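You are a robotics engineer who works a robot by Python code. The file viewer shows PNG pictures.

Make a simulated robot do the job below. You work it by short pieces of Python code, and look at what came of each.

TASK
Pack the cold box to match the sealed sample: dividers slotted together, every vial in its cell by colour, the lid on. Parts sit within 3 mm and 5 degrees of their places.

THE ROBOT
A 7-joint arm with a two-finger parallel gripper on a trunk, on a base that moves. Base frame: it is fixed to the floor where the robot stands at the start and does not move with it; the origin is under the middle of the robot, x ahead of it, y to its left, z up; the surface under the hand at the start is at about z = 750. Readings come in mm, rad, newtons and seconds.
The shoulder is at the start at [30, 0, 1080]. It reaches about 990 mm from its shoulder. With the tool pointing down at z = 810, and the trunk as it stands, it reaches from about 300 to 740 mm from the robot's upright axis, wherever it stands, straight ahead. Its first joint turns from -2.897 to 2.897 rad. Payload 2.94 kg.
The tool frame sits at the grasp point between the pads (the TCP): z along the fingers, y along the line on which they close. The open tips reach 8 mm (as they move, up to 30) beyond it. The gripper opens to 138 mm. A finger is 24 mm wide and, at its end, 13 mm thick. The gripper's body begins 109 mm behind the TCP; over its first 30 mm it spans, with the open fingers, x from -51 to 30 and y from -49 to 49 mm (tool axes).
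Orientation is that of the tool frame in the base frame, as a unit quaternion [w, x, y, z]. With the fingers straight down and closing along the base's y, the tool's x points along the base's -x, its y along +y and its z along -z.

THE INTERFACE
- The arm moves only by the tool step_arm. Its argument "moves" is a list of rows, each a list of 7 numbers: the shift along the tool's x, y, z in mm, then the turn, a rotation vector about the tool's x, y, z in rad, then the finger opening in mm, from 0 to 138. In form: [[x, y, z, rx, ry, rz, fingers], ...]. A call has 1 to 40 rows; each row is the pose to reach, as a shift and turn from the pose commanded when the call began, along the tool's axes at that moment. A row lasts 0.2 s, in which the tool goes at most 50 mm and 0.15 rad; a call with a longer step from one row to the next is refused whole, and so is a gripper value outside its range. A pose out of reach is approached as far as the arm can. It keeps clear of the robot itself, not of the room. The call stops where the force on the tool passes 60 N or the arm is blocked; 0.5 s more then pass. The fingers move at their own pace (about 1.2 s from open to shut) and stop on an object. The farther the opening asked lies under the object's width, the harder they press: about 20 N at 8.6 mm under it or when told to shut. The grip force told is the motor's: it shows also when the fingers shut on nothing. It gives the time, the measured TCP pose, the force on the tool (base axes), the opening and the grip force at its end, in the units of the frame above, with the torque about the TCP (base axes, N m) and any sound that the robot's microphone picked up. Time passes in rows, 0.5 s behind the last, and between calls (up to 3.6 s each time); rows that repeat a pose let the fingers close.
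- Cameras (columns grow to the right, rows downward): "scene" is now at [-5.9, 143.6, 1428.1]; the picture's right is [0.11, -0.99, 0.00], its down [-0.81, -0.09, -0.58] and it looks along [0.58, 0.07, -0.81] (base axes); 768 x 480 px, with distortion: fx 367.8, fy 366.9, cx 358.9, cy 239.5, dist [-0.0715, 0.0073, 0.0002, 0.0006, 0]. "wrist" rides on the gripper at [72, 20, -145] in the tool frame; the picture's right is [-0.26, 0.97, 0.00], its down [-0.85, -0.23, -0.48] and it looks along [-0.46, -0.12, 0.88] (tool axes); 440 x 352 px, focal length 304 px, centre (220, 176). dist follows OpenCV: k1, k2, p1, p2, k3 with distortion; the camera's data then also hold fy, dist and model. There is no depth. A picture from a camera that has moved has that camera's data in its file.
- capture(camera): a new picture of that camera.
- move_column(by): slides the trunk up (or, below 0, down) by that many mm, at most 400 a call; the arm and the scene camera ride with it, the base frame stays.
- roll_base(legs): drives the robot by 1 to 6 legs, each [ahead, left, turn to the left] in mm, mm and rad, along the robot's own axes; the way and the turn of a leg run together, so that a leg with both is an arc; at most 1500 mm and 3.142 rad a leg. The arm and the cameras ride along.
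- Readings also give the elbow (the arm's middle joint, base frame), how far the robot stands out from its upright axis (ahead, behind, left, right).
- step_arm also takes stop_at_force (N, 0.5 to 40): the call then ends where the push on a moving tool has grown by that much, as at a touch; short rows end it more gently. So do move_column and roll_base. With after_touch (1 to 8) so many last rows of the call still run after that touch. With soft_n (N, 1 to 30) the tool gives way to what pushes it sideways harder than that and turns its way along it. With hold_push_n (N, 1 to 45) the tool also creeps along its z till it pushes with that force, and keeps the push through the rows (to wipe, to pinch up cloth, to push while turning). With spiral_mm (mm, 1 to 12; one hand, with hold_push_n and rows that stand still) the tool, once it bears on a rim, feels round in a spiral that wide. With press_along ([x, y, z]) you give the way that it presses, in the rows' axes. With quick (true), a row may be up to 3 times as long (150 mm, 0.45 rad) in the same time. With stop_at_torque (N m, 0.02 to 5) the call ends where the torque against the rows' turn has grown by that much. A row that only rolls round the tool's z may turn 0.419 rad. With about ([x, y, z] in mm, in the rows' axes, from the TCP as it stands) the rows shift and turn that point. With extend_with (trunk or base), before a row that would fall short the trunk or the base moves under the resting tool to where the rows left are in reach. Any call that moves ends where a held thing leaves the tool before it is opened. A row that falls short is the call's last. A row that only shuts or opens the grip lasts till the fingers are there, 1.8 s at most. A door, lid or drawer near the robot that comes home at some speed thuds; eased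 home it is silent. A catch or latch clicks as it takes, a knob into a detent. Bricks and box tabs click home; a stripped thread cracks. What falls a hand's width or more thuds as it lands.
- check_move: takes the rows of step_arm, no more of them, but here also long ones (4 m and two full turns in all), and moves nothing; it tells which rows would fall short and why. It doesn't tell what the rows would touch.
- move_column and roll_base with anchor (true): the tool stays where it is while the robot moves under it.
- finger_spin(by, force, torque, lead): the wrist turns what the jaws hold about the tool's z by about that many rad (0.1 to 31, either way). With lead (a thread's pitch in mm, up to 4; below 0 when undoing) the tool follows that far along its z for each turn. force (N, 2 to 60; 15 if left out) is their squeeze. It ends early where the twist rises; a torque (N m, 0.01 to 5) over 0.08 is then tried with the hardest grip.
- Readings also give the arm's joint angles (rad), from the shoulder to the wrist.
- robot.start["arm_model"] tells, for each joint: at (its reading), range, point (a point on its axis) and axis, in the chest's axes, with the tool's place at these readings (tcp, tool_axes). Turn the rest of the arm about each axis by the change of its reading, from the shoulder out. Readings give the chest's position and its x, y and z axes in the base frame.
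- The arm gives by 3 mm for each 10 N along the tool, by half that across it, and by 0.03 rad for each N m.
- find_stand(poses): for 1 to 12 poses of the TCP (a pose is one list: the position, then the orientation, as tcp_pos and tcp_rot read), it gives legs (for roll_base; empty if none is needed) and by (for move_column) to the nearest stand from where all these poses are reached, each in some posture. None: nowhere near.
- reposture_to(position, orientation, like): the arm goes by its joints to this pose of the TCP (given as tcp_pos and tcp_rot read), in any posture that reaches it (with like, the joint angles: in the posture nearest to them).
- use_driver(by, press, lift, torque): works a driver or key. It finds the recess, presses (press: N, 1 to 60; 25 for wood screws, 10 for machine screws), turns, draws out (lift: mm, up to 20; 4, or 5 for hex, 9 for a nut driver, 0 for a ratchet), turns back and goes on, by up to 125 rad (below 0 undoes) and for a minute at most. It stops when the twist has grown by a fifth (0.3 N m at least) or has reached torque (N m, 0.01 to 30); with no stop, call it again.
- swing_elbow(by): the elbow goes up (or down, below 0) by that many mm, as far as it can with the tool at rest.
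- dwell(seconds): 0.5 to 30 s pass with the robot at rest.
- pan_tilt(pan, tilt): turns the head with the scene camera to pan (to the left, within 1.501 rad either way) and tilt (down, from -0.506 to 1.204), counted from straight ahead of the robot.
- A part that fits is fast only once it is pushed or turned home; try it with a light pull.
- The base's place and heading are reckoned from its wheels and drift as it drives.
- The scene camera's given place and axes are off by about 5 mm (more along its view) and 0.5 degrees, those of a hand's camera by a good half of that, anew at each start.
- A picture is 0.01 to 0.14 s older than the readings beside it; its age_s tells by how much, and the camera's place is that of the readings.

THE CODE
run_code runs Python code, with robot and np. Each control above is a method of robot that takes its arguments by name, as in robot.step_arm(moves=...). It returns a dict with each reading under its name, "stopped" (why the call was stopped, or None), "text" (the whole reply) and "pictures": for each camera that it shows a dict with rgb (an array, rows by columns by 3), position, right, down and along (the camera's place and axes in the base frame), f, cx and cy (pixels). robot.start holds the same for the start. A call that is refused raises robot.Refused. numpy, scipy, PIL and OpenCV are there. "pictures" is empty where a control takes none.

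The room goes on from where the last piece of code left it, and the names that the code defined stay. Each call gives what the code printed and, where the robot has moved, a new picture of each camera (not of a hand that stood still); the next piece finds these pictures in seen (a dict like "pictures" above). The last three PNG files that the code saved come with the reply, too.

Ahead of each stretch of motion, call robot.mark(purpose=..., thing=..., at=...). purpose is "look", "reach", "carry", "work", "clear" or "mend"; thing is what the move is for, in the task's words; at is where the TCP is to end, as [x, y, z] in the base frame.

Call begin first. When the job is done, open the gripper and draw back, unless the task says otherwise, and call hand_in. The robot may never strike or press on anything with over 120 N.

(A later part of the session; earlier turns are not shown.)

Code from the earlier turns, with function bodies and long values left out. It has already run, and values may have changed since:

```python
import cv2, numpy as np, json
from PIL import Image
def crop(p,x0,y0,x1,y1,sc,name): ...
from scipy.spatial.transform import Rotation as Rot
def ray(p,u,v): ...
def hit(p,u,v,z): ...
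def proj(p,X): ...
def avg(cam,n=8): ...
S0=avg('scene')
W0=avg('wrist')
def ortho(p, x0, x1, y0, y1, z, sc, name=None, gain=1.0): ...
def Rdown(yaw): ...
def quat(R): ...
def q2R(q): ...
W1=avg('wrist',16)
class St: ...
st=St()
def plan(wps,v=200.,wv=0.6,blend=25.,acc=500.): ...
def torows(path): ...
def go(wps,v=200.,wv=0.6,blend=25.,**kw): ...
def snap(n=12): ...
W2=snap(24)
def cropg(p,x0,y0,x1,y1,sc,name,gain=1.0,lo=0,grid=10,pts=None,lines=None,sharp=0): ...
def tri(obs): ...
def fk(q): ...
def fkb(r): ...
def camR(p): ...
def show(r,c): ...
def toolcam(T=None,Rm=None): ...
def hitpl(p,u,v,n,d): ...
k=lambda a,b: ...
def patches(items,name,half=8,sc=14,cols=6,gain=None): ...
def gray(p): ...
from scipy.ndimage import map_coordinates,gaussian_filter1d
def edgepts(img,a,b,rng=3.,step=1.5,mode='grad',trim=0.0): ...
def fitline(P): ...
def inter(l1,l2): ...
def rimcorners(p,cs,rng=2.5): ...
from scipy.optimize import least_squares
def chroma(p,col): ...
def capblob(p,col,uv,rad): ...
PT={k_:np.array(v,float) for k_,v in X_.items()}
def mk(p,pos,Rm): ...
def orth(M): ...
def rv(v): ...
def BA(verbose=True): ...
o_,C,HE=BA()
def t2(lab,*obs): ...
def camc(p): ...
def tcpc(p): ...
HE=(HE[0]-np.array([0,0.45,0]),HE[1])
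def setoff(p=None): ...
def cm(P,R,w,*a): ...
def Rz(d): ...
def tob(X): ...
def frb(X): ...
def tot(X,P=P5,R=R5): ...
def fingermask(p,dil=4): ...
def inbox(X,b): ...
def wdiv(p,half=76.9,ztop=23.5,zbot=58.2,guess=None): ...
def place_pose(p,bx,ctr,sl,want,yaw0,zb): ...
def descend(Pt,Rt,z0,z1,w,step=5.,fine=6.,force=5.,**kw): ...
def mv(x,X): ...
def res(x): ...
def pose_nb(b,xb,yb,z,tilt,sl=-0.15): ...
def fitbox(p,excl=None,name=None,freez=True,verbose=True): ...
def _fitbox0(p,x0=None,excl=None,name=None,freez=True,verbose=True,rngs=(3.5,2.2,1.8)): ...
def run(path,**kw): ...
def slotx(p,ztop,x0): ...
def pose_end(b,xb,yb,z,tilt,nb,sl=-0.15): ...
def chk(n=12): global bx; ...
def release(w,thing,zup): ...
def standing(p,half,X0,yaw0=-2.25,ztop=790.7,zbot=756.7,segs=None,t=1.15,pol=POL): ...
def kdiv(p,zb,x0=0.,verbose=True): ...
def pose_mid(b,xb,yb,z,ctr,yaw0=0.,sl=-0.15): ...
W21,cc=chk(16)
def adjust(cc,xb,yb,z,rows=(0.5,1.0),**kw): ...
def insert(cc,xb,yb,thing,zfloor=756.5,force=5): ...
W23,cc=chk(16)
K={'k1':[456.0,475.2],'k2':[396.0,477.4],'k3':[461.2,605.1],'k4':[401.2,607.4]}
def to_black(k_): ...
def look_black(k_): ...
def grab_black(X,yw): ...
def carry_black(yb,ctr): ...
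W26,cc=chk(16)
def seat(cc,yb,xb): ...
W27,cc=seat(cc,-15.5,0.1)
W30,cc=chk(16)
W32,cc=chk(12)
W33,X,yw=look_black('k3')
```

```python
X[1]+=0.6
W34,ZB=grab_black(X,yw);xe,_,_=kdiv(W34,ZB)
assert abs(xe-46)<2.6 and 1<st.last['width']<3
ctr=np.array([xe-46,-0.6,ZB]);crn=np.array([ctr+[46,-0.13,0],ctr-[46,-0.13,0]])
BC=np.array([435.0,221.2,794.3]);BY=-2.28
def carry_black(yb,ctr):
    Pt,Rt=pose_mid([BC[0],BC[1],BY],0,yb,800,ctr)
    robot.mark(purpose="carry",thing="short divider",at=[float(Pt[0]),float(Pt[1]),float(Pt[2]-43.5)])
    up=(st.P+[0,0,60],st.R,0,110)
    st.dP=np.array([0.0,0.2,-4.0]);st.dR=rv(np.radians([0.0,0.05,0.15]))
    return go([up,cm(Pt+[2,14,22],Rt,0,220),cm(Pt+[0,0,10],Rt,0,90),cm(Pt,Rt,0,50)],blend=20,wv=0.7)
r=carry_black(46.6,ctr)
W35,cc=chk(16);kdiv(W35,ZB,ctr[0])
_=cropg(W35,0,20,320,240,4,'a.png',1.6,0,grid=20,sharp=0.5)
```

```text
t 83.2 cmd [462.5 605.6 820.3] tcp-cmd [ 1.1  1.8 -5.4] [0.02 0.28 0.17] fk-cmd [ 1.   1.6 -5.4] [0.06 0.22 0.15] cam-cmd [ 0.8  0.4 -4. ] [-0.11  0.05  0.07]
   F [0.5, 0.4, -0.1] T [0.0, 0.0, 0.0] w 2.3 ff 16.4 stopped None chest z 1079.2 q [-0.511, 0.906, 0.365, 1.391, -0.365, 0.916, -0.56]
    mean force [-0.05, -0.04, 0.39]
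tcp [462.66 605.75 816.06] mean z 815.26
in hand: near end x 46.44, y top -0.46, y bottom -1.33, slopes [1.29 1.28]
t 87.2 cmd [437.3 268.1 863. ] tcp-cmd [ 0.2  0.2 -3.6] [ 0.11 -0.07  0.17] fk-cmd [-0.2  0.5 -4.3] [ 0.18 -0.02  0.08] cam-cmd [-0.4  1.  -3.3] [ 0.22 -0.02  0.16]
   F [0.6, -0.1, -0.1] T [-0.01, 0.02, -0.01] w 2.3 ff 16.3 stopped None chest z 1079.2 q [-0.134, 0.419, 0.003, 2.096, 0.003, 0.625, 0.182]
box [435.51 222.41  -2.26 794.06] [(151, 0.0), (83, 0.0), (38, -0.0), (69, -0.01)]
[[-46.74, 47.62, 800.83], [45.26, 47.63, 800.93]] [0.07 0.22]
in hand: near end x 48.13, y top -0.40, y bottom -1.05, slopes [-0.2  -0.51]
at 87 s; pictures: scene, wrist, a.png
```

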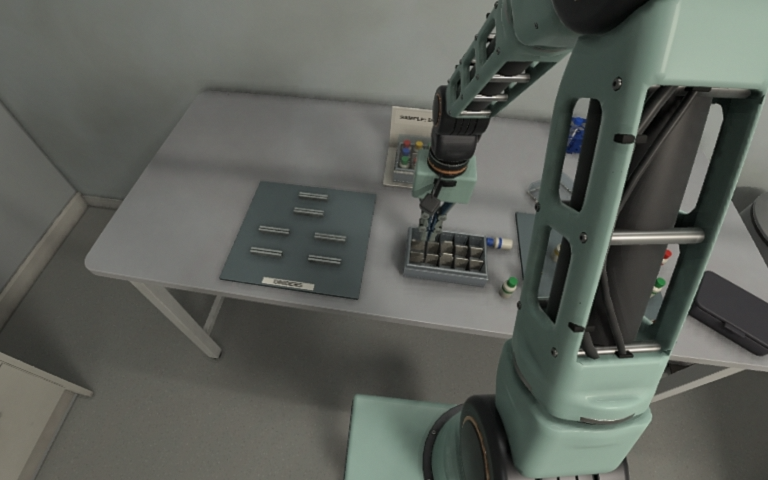

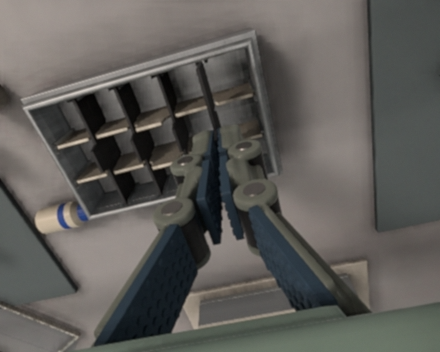

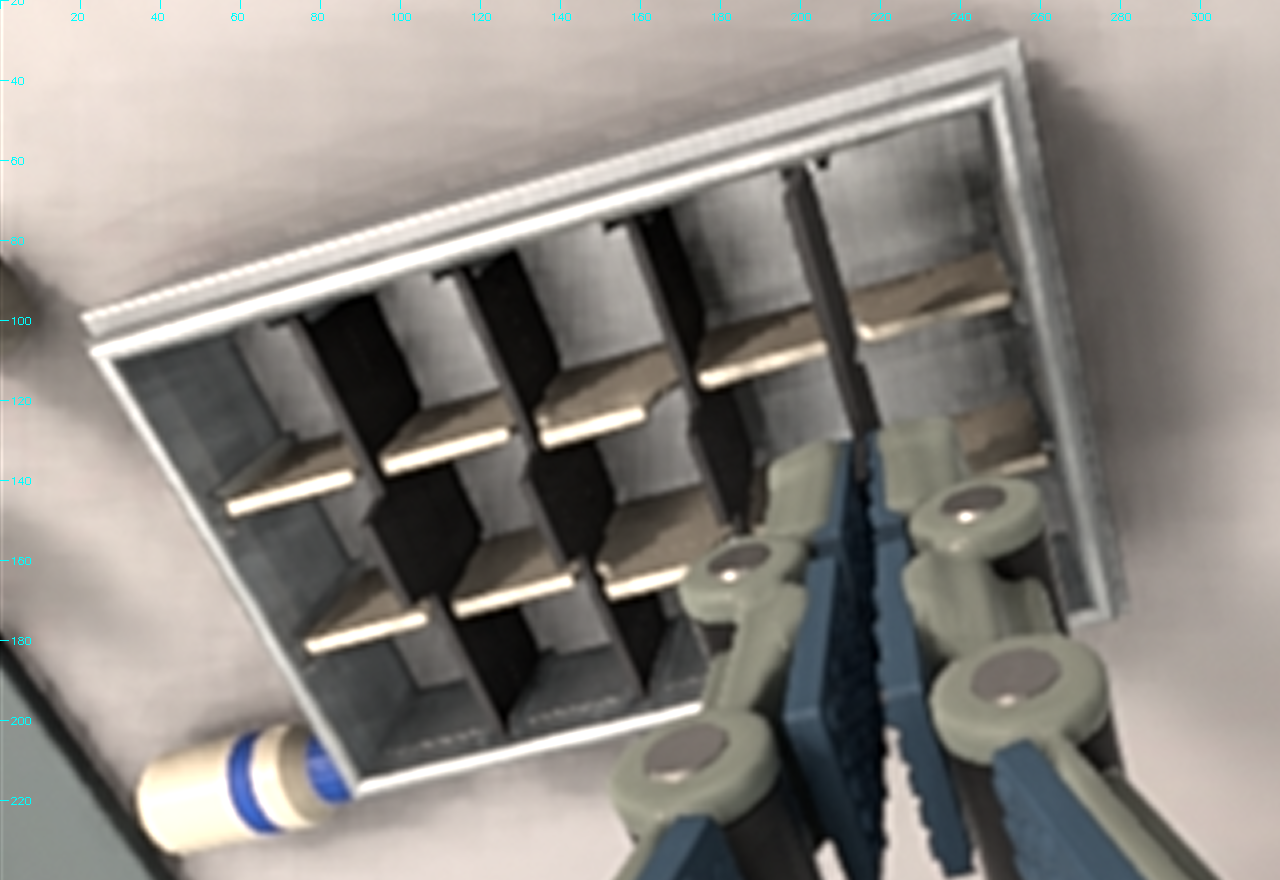

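```python
W36,cc=seat(cc,46.8,0.0)
```

```text
shift [ 0.71 -0.86 -7.28] yaw -0.01 tilt 0.06
t 88.1 cmd [438.1 267.3 855.7] tcp-cmd [-1.  -0.3 -3.6] [ 0.11 -0.01  0.18] fk-cmd [ 0.6  0.3 -5.2] [ 0.17 -0.01  0.14] cam-cmd [-0.9  1.  -3.6] [ 0.19 -0.04  0.12]
   F [0.1, -0.3, 0.0] T [-0.03, 0.01, 0.02] w 2.3 ff 16.8 stopped None chest z 1079.2 q [-0.131, 0.44, 0.003, 2.094, 0.003, 0.607, 0.178]
box [434.43 222.2   -2.34 794.26] [(157, -0.01), (87, 0.0), (39, -0.11), (72, 0.09)]
[[-45.47, 46.8, 793.12], [46.53, 46.87, 793.15]] [0.03 0.19]
STOP: stopped in row 13: the force on the tool changed by as much as was asked; the commanded pose now lies on the row's line, as far along as the tool got
t 91.2 cmd [437.6 267.3 819.1] tcp-cmd [-0.1  1.8 -3.6] [ 0.11 -0.13  0.18] fk-cmd [ 1.4  0.7 -4.5] [ 0.17 -0.19  0.07] cam-cmd [-0.3  0.8 -4.4] [ 0.19 -0.09  0.06]
   F [0.6, 0.0, -0.2] T [-0.01, -0.04, -0.02] w 2.3 ff 16.4 stopped stopped in row 13: the force on the tool changed by as much as was asked; the commanded pose now lies on the row's line, as far along as the tool got chest z 1079.1 q [-0.133, 0.522, 0.002, 2.103, 0.003, 0.513, 0.18]
    stopped in row 13 the force on the tool changed by as much as was asked; the commanded pose now lies on the row's line, as far along as the tool got
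box [434.43 221.6   -2.45 793.19] [(174, -0.09), (90, 0.05), (43, -0.19), (64, 0.09)]
[[-45.3, 47.1, 756.82], [46.7, 47.24, 756.93]] [0.08 0.19]
at 91 s; pictures: scene, wrist, a.png
```

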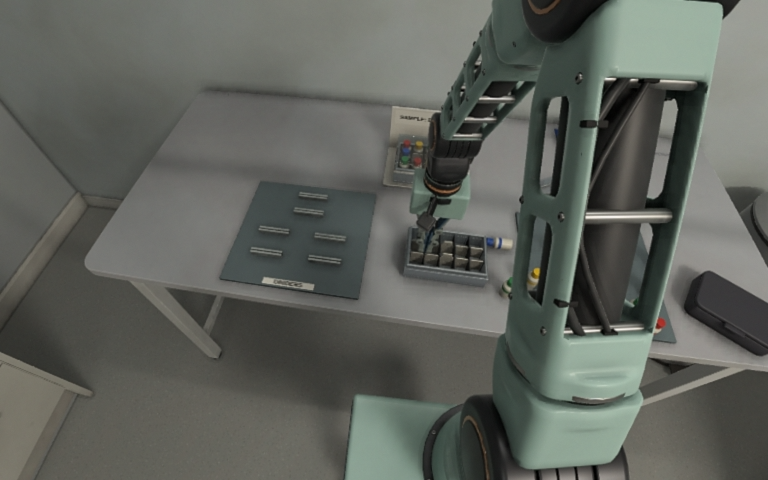

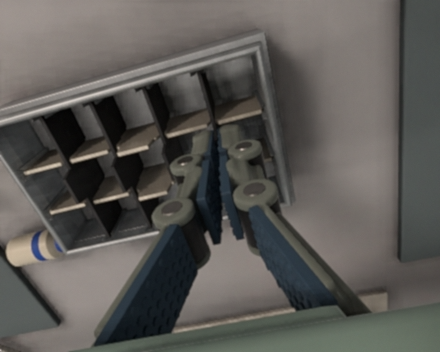

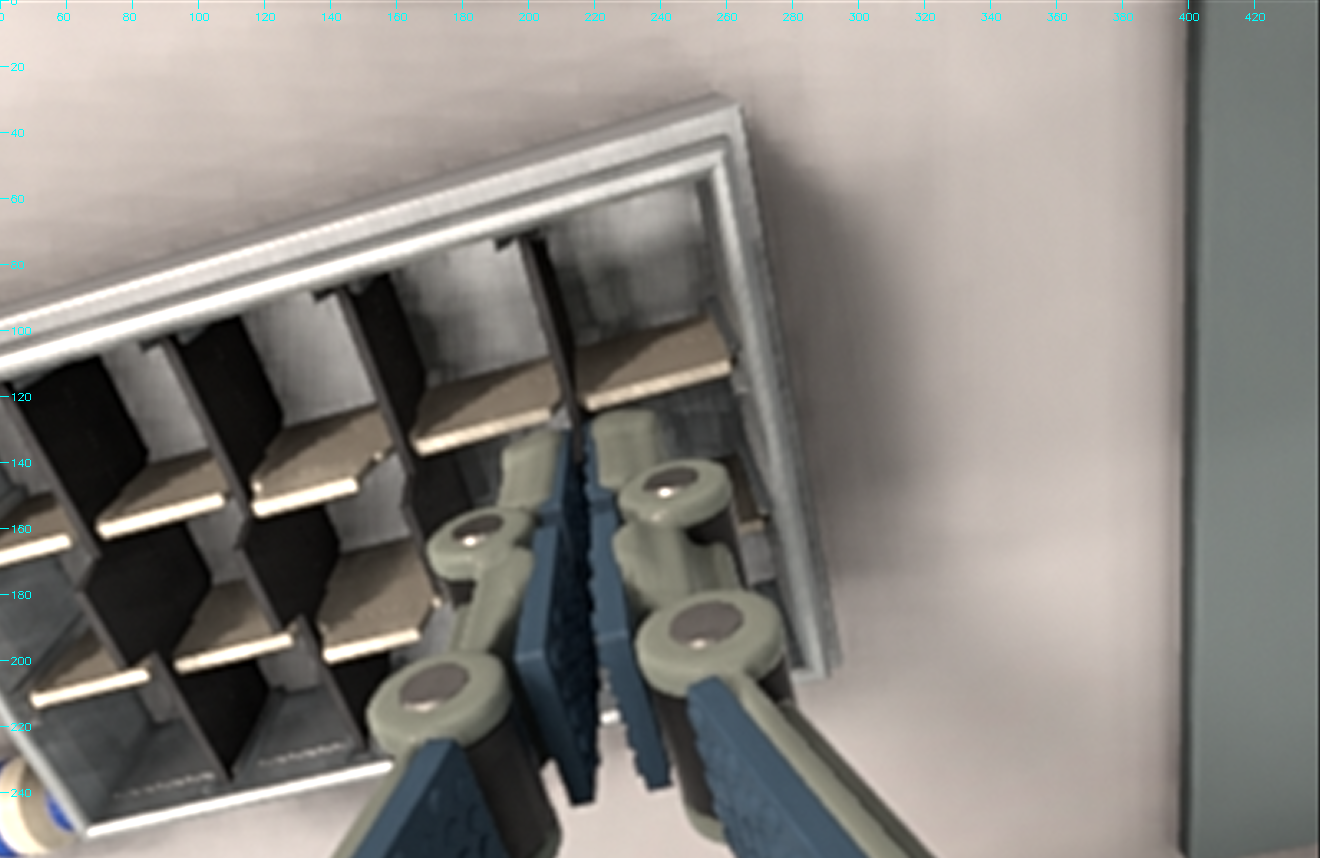

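```python
a=ortho(mk(W1,C['W1']['position'],camR(C['W1'])),630,790,160,370,808,4.5,None,1.5);b=ortho(mk(S0,C['S0']['position'],camR(C['S0'])),630,790,160,370,808,4.5,None,1.5)
Image.fromarray(np.vstack([a,b])).save('a.png')
ims=[]
for p in(W2,W27,W26,W30):
    c=camc(p);ims.append(ortho(c,455,515,55,150,763,7,None,1.5))
Image.fromarray(np.vstack([np.hstack(ims[:2]),np.hstack(ims[2:])])).save('b.png')
_=cropg(W23,0,40,110,190,8,'c.png',1.6,0,grid=10,sharp=0.5)
```

```text
at 91 s; pictures: a.png, b.png, c.png
```

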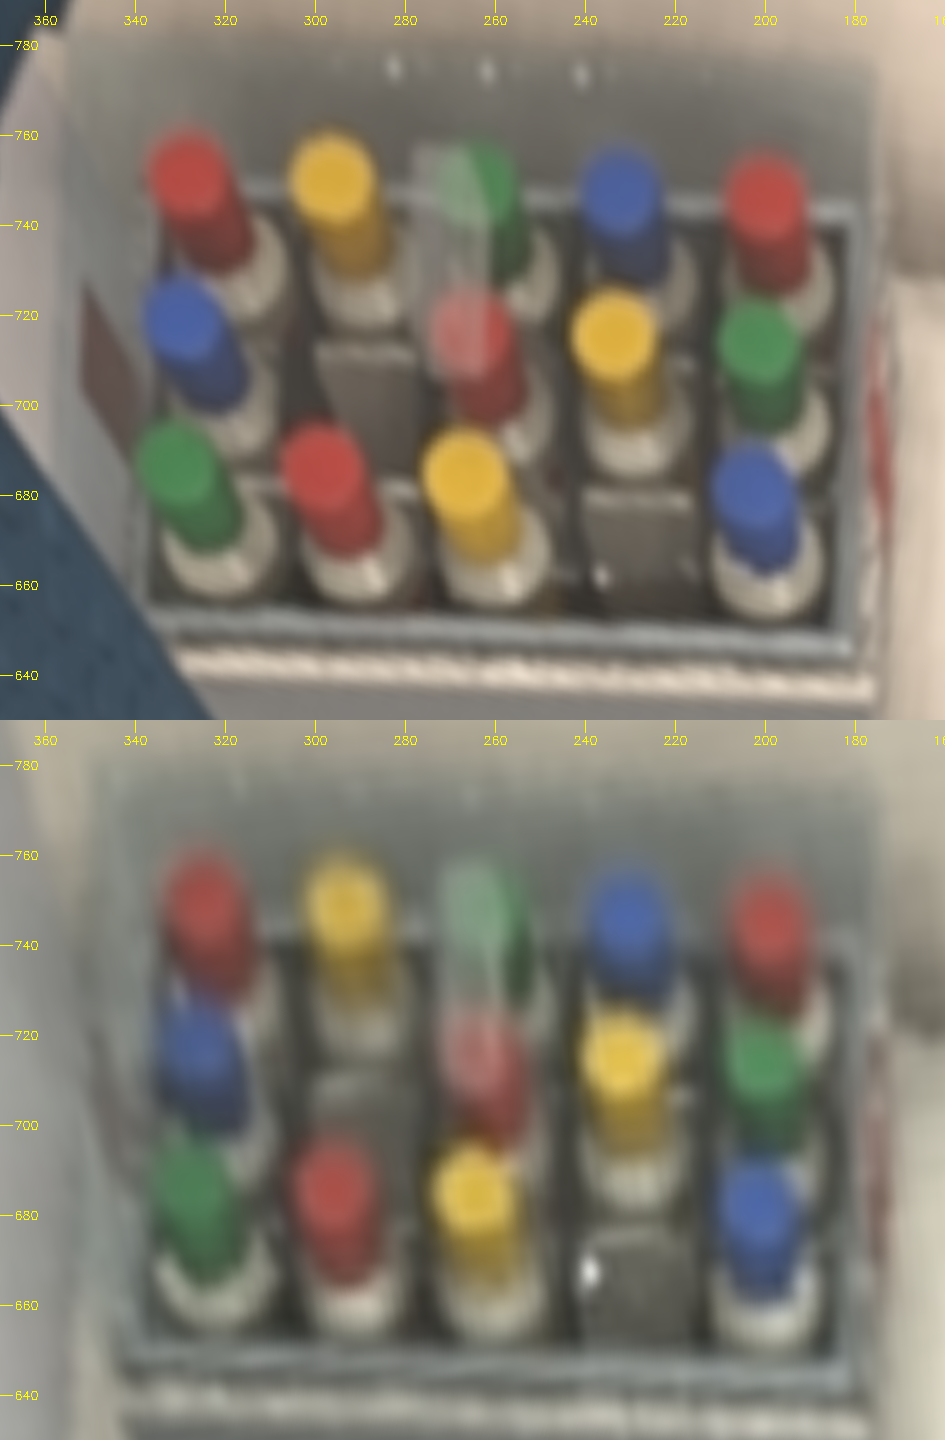

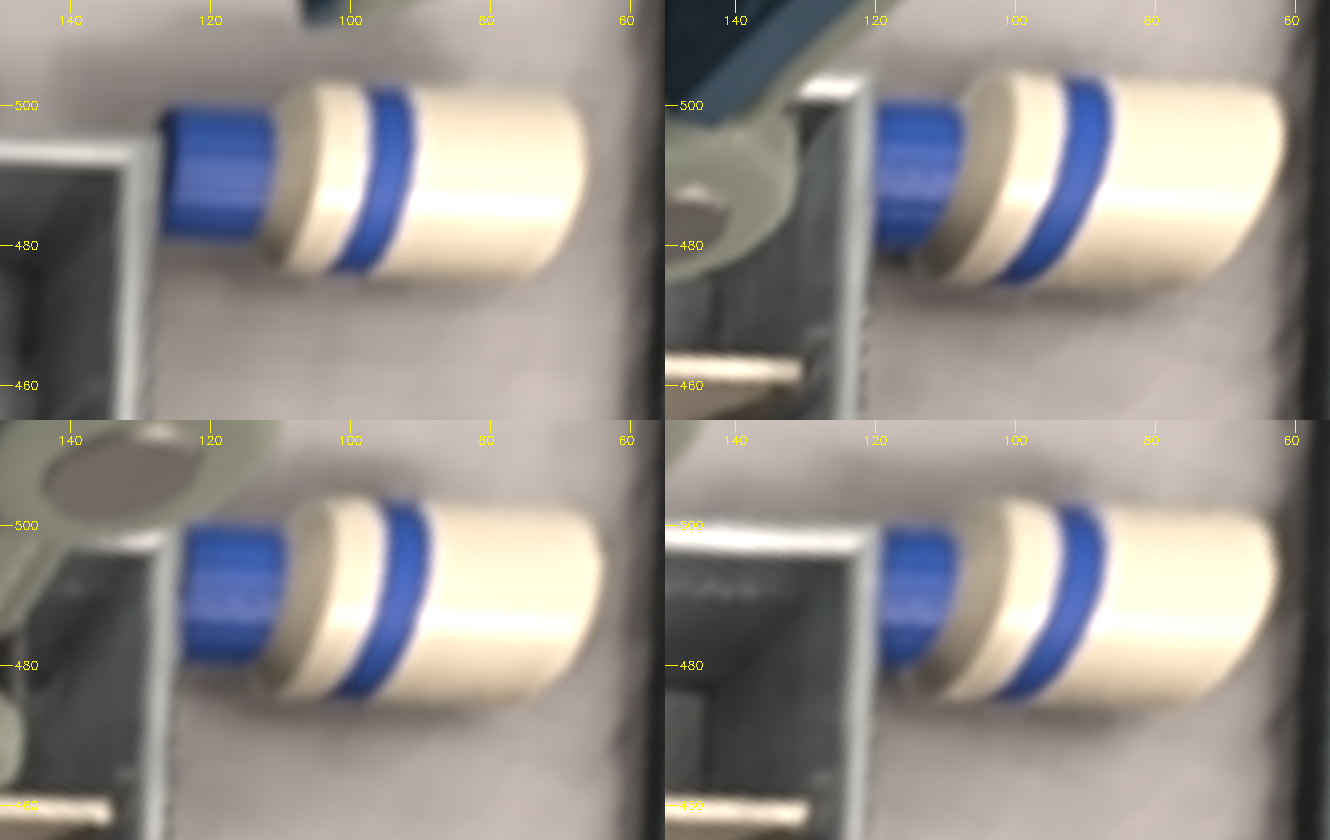

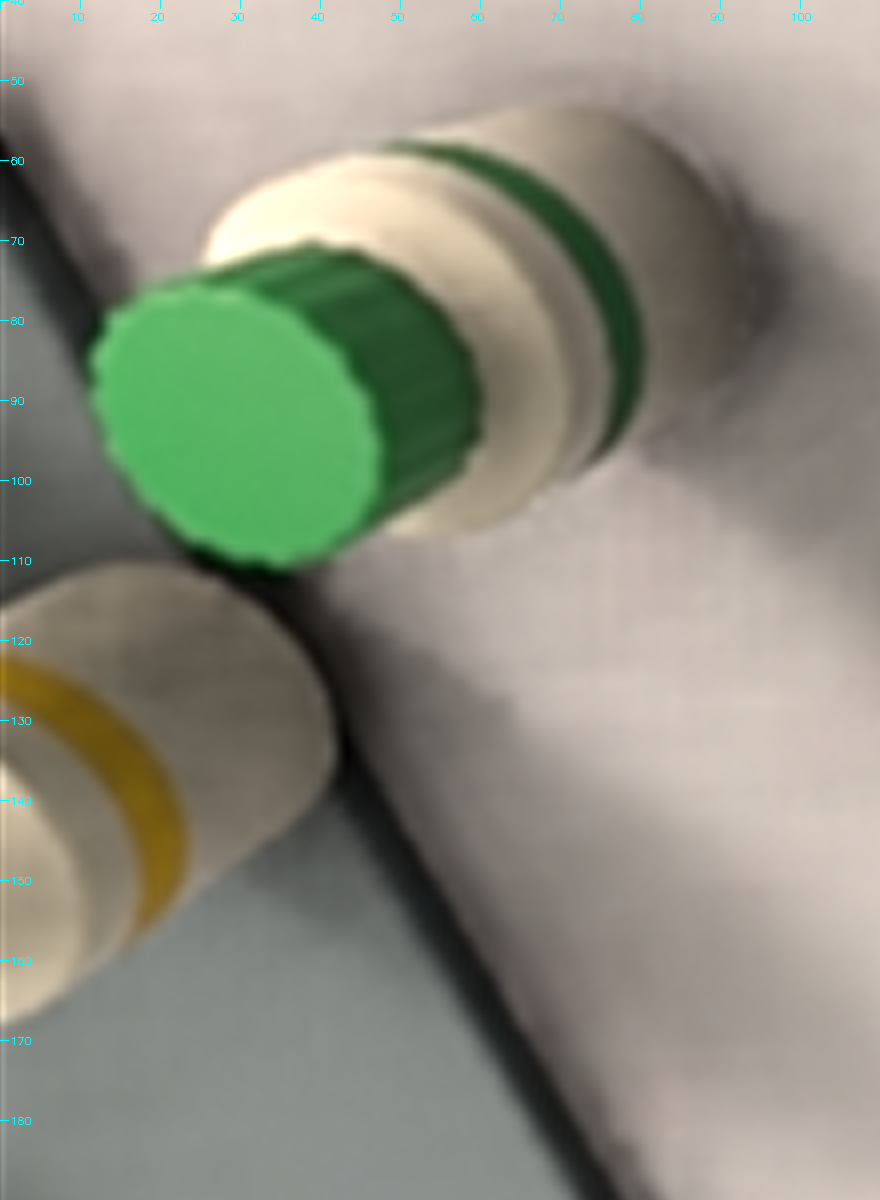

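```python
VY=-47.3;XO=4.0;VH=58.0
def surf(k_): return 750.2 if k_ in('G1','R4','BL') else 756.5
def offs(n=3):
    o=[];a=[]
    for L in st.log[-n:]:
        P,R=tcpc(L['cam']);o.append(P-L['P']);a.append(Rot.from_matrix(R@L['R'].T).as_rotvec())
    st.dP=np.mean(o,0);st.dR=rv(np.mean(a,0))
NAME={'G':'green vial','R':'red vial','B':'blue vial','Y':'yellow vial'}
def to_vial(k_,up=34,w0=None):
    Rt=Rdown(VY);X=PT[k_][:2]-(Rt@[XO,0,0])[:2];zt=surf(k_)+VH
    robot.mark(purpose="reach",thing=NAME[k_[0]],at=[float(X[0]),float(X[1]),zt+19.7])
    offs();d=X-st.P[:2];d/=np.linalg.norm(d)
    return go([(st.P+[0,0,up],st.R,st.w,110),cm([*(X-14*d),872],Rt,38,240),cm([*X,zt+46],Rt,38,100),cm([*X,zt+34],Rt,38,60)],blend=16,wv=0.7)
def circ(C_,r,n=72):
    t=np.linspace(0,2*np.pi,n,endpoint=False);return np.c_[C_[0]+r*np.cos(t),C_[1]+r*np.sin(t),np.full(n,C_[2])]
def hull(uv):
    return cv2.convexHull(uv.astype(np.float32))[:,0].astype(float)
def zfix(p):
    """camera with its height taken from the mean of the three pose readings"""
    c=camc(p);P,R=tcpc(p);dz=(st.P+st.fkoff)[2]+0.2-P[2];c['position']=c['position']+[0,0,dz];return c,P+[0,0,dz],R
def findcap(p,k_,name=None,X0=None):
    c,P,R=zfix(p);zt=surf(k_)+VH;X=np.r_[(PT[k_] if X0 is None else X0)[:2],zt-7.5]
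    rad=9*c['f']/np.linalg.norm(X-c['position'])
    for _ in range(2):
        b=capblob(p,k_[0],proj(c,X)[0],rad);X=hit(c,*b[0],zt-7.5)
    def sil(X): return hull(proj(c,np.vstack([circ([X[0],X[1],zt],8.9),circ([X[0],X[1],zt-15],8.9)])))
    h=sil(X);m=cv2.moments(h.astype(np.float32));X=X+X-hit(c,m['m10']/m['m00'],m['m01']/m['m00'],zt-7.5)
    h=sil(X);ratio=b[1]/np.sqrt(cv2.contourArea(h.astype(np.float32))/np.pi)
    print('cap',np.round(X[:2],2),'map',np.round(PT[k_][:2],1),'in tool',np.round((X-P)@R,2),'size ratio %.2f'%ratio)
    if name:
        u,v=b[0];cropg(p,u-50,v-50,u+50,v+50,6,name,1.5,0,grid=20,lines=[np.vstack([h,h[:1]]),proj(c,circ([X[0],X[1],zt],8.9)),proj(c,circ([X[0],X[1],surf(k_)],12.5))])
    return X,P,R,ratio
release(12,"short divider",42)
r=to_vial('G2',up=52)
W=snap(12);X,P,R,ratio=findcap(W,'G2','a.png')
```

```text
t 91.7 cmd [437.6 267.3 819.1] tcp-cmd [-0.6  0.9 -4.2] [ 0.11 -0.13  0.18] fk-cmd [-0.3  0.9 -5.1] [ 0.15 -0.08  0.13] cam-cmd [-2.2  0.6 -4.1] [ 0.06 -0.1   0.08]
   F [0.6, -1.0, 0.0] T [0.01, 0.02, -0.02] w 11.9 ff 0.0 stopped None chest z 1079.2 q [-0.134, 0.522, 0.002, 2.107, 0.003, 0.511, 0.18]
    mean force [-0.04, 0.47, 0.14]
t 95.2 cmd [ 350.5 -155.3  852.5] tcp-cmd [ 1.  -0.3 -4.7] [ 0.3  -0.02 -0.  ] fk-cmd [ 0.5 -0.7 -4.6] [ 0.26  0.07 -0.21] cam-cmd [ 1.8 -0.8 -4.1] [ 0.3   0.1  -0.14]
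   F [1.0, 0.1, -0.2] T [0.02, 0.04, 0.0] w 38.2 ff 0.1 stopped None chest z 1079.2 q [0.644, 0.609, -0.271, 1.822, 0.227, 0.744, -0.202]
cap [ 346.36 -149.64] map [ 346.9 -150.6] in tool [ 7.73 -0.58 41.14] size ratio 0.89
at 95 s; pictures: scene, wrist, a.png
```

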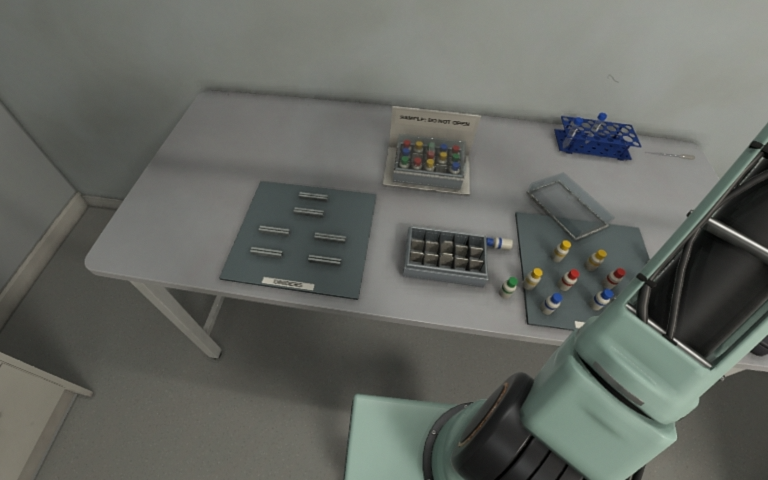

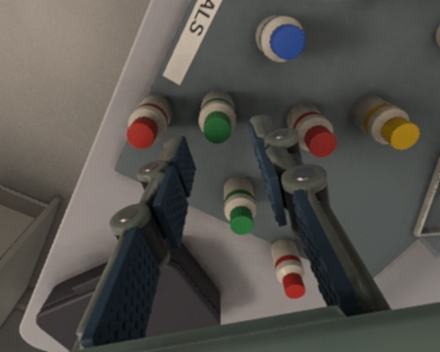

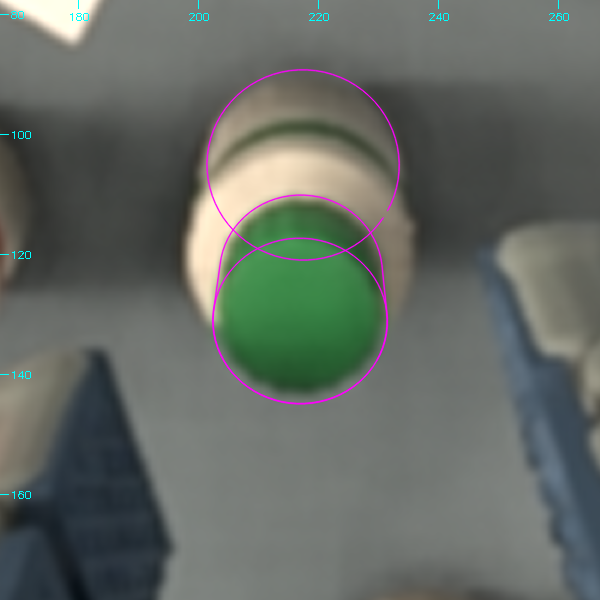

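```python
S40=avg('scene',6);_=cropg(S40,398,215,520,300,10,'b.png',1.6,20,sharp=0.6)
def grab_vial(k_,X,P,R,zt=None):
    Rt=Rdown(VY);zt=surf(k_)+VH if zt is None else zt
    T=np.r_[X[:2]-(Rt@[XO,0,0])[:2],zt+19.7];d=T-P;Rn=st.dR.T@Rt
    path=[(st.P+d*[min(1,f*1.7),min(1,f*1.7),f],Rn,w) for f,w in((.3,30),(.7,28),(1,26))]
    path+=[(path[-1][0],Rn,8.0)]*2
    r=run(path);W=snap(12);return W
W=grab_vial('G2',X,P,R);Wg1=W
c,P,R=zfix(W);zb=P[2]-756.5;print(P,zb)
tc=toolcam(*HE)
_=cropg(W,170,80,270,180,9,'a.png',1.8,0,grid=10,sharp=0.5,lines=[proj(tc,circ([4,0,zb],12.5)),proj(tc,circ([4,0,zb-36],12.5)),proj(tc,circ([4,0,zb-58],8.6))])
```

```text
t 97.0 cmd [ 347.4 -152.8  838.6] tcp-cmd [-0.5  1.1 -5.1] [ 0.3  -0.02 -0.26] fk-cmd [ 0.9  0.7 -5.5] [ 0.32  0.08 -0.18] cam-cmd [ 1.2  1.7 -3.5] [ 0.34  0.07 -0.16]
   F [-0.2, -0.6, -0.4] T [0.0, 0.01, -0.01] w 17.6 ff 17.9 stopped None chest z 1079.2 q [0.649, 0.628, -0.262, 1.843, 0.237, 0.705, -0.211]
    mean force [0.43, -0.44, 0.31]
[ 348.60990531 -149.96741064  833.95769927] 77.45769927031665
at 97 s; pictures: scene, wrist, b.png, a.png
```

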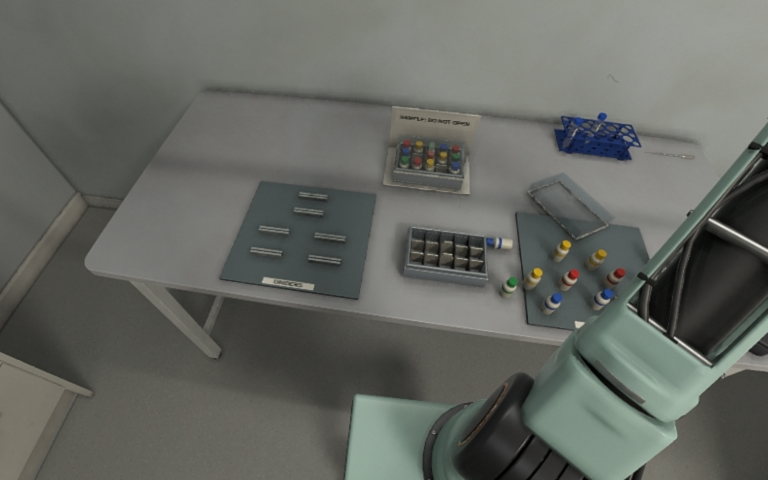

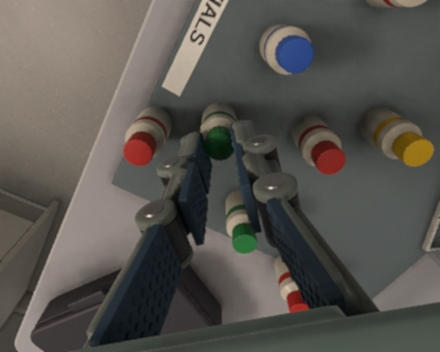

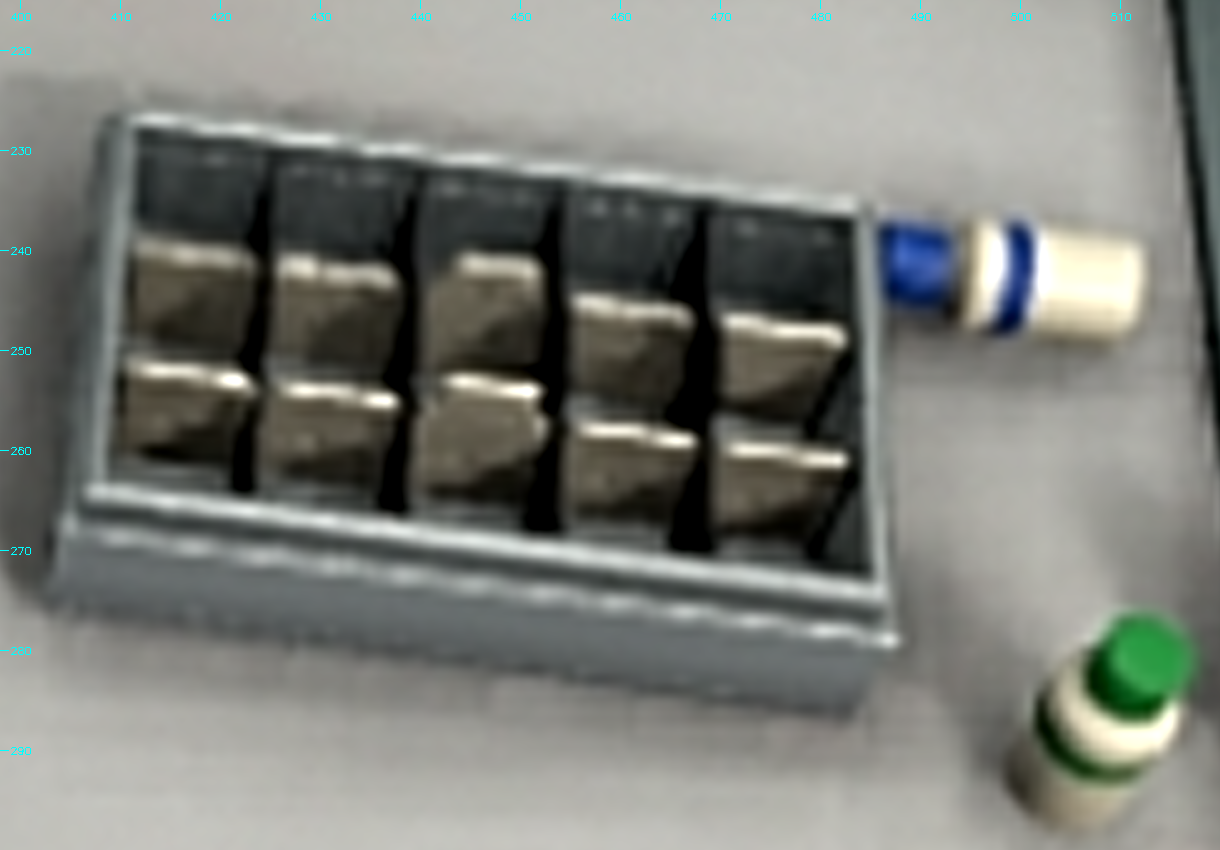

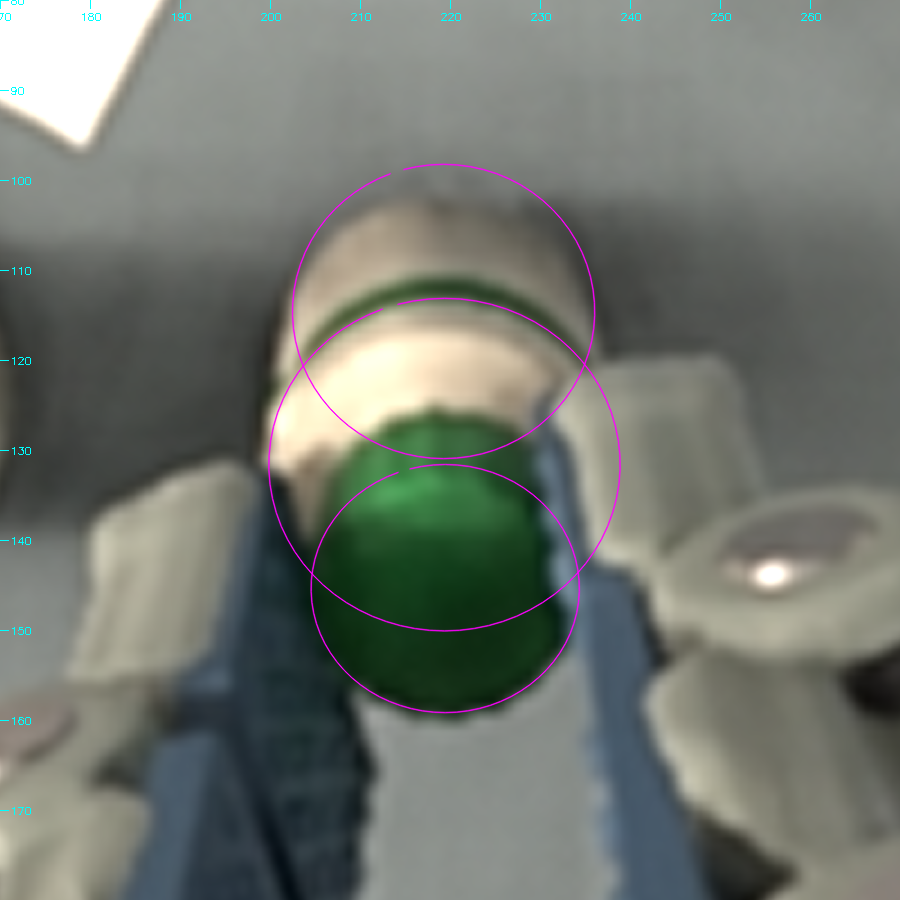

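```python
def arcpts(img,c,C_,r,a0,half,mode,rng=3.,n=15):
    """edge points near the arc of a level circle, centred on direction a0"""
    t=a0+np.radians(np.linspace(-half,half,n));out=[]
    for a in t:
        e=np.array([np.cos(a),np.sin(a),0]);q=proj(c,[C_+r*e,C_+r*(e+0.05*np.array([-e[1],e[0],0]))]);d=q[1]-q[0];d/=np.linalg.norm(d);nn=np.array([d[1],-d[0]])
        if nn@(q[0]-proj(c,C_)[0])<0: nn=-nn
        ds=np.arange(-rng,rng+.01,.1);pr=0
        for o in(-.7,0,.7):
            Q=q[0]+o*d+ds[:,None]*nn;pr=pr+map_coordinates(img,[Q[:,1],Q[:,0]],order=3,mode='nearest')
        g=gaussian_filter1d(pr,5,mode='nearest') if mode=='ridge' else (-gaussian_filter1d(pr,4,order=1,mode='nearest') if mode=='fall' else np.abs(gaussian_filter1d(pr,4,order=1,mode='nearest')))
        j=g.argmax()
        if 1<j<len(ds)-2: out.append(q[0]+ds[j]*nn)
    return np.array(out).reshape(-1,2)
def warm(p):
    im=p['rgbf'];return (im[...,0]-im[...,2])/(im.sum(2)+15)
c,P,R=zfix(Wg1);data=[]
for k_,p,cc_ in [(k_,Wg1,c) for k_ in('R3','B2','R2','G3')]+[('G1',p,camc(p)) for p in(W21,W23,W26)]:
    z0=surf(k_);X=np.r_[PT[k_][:2],z0+50];rad=9*303.7/np.linalg.norm(X-cc_['position']);b=capblob(p,k_[0],proj(cc_,X)[0],rad);X=hit(cc_,*b[0],z0+50);X[2]=z0
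    a0=np.arctan2(*(cc_['position']-X)[1::-1]);ch=chroma(p,k_[0]);lin=ch*(p['rgbf'].sum(2)+15)
    data.append(dict(c=cc_,p=p,X=X,z0=z0,top=arcpts(lin,cc_,X+[0,0,57],8.7,a0+np.pi,70,'fall'),capb=arcpts(gray(p),cc_,X+[0,0,42.5],8.7,a0,65,'abs'),band=arcpts(ch,cc_,X+[0,0,25],12.5,a0,60,'ridge',4),bot=arcpts(warm(p),cc_,X+[0,0,0.5],12.4,a0,70,'fall',4)))
def res(x):
    rc,ht,hb,rb,hband,h0=x[:6];o=[]
    for i,d in enumerate(data):
        xy=x[6+2*i:8+2*i]
        for key,r_,h in(('top',rc,ht),('capb',rc,hb),('band',rb,hband),('bot',rb,h0)):
            if len(d[key]): o.append(np.linalg.norm(np.array([hit(d['c'],*e,d['z0']+h)[:2] for e in d[key]])-xy,axis=1)-r_)
    return np.r_[np.concatenate(o),(h0-0.5)*3]
x0=np.r_[8.7,57,42.5,12.5,25,.5,np.concatenate([d['X'][:2] for d in data])]
s_=least_squares(res,x0,loss='soft_l1',f_scale=0.3);print(np.round(s_.x[:6],2),np.round(s_.x[6:]-x0[6:],1),np.median(abs(s_.fun)))
VM=s_.x[:6]
tiles=[]
for i,d in enumerate(data):
    X=np.r_[s_.x[6+2*i:8+2*i],d['z0']];u,v=proj(d['c'],X+[0,0,30])[0]
    tiles.append(cropg(d['p'],int(u)-45,int(v)-45,int(u)+45,int(v)+45,4,None,1.6,0,grid=0,pts=np.vstack([d[q] for q in('top','capb','band','bot')])))
tiles.append(tiles[0]*0);Image.fromarray(np.vstack([np.hstack(tiles[:4]),np.hstack(tiles[4:])])).save('a.png')
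```

```text
[ 8.74 53.32 39.73 12.93 25.47  0.52] [ 0.1 -1.1 -0.  -0.3  1.3 -0.7  1.  -1.6  0.3 -0.8  0.2 -1.1  0.1 -1. ] 0.12057448481307897
at 97 s; pictures: a.png
```

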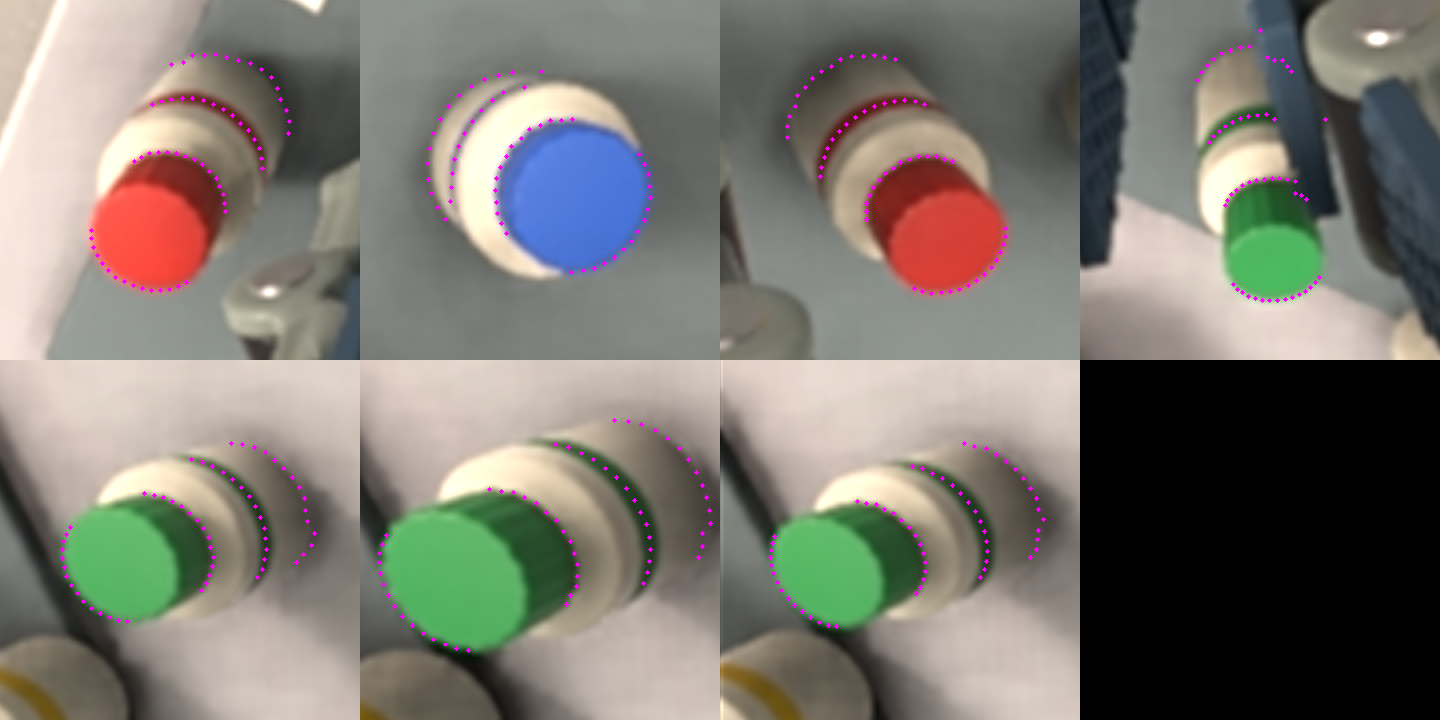

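```python
ims=[]
for p,n in((W1,'W1'),(W0,'W0'),(S0,'S0'),(W2,'W2')):
    c=mk(p,C[n]['position'],camR(C[n]));im=ortho(c,465,515,60,140,763,9,None,1.5);ims.append(im)
    # profile along the line nearest to the camera and the end points
    o=c['position'];d=np.array([o[0]-489.5,0,o[2]-763]);d/=np.linalg.norm(d)
    ys=np.arange(60,140,.1)
    for r_,lab in((0,'axis'),(8.7,'cap face'),(12.7,'body face')):
        uv=proj(c,np.c_[np.full(len(ys),489.5),ys,np.full(len(ys),763.)]+r_*d);im_=p['rgbf'];b=map_coordinates(im_[...,2]-im_[...,0],[uv[:,1],uv[:,0]],order=3)
        g=gaussian_filter1d(b,4,order=1);from scipy.signal import find_peaks
        pk,_=find_peaks(abs(g),height=0.12*abs(g).max(),distance=15)
        if r_: print(n,lab,[(round(ys[i],1),round(float(g[i]*10),1)) for i in pk])
Image.fromarray(np.vstack([np.hstack(ims[:2]),np.hstack(ims[2:])])).save('a.png')
```

```text
W1 cap face [(np.float64(71.3), -5.8), (np.float64(96.2), 23.4), (np.float64(101.8), -23.5), (np.float64(113.8), 19.2), (np.float64(127.8), -17.1)]
W1 body face [(np.float64(72.0), -5.9), (np.float64(96.7), 23.6), (np.float64(102.2), -23.7), (np.float64(114.1), 19.4), (np.float64(127.9), -17.2)]
W0 cap face [(np.float64(97.3), 28.8), (np.float64(102.8), -28.5), (np.float64(112.6), 24.8), (np.float64(126.0), -20.3)]
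W0 body face [(np.float64(95.7), 29.0), (np.float64(101.1), -28.8), (np.float64(110.9), 25.1), (np.float64(124.1), -20.5)]
S0 cap face [(np.float64(72.8), -3.3), (np.float64(95.8), 15.2), (np.float64(102.7), -14.7), (np.float64(113.7), 14.3), (np.float64(127.6), -11.4)]
S0 body face [(np.float64(73.2), -3.3), (np.float64(96.1), 15.3), (np.float64(102.9), -14.8), (np.float64(113.8), 14.4), (np.float64(127.6), -11.5)]
W2 cap face [(np.float64(71.0), -8.4), (np.float64(95.2), 33.6), (np.float64(101.2), -35.5), (np.float64(108.2), 4.6), (np.float64(114.3), 23.9), (np.float64(128.9), -18.1)]
W2 body face [(np.float64(73.1), -8.5), (np.float64(96.9), 34.0), (np.float64(102.9), -36.0), (np.float64(109.7), 4.7), (np.float64(115.7), 24.2), (np.float64(130.1), -18.3)]
at 97 s; pictures: a.png
```

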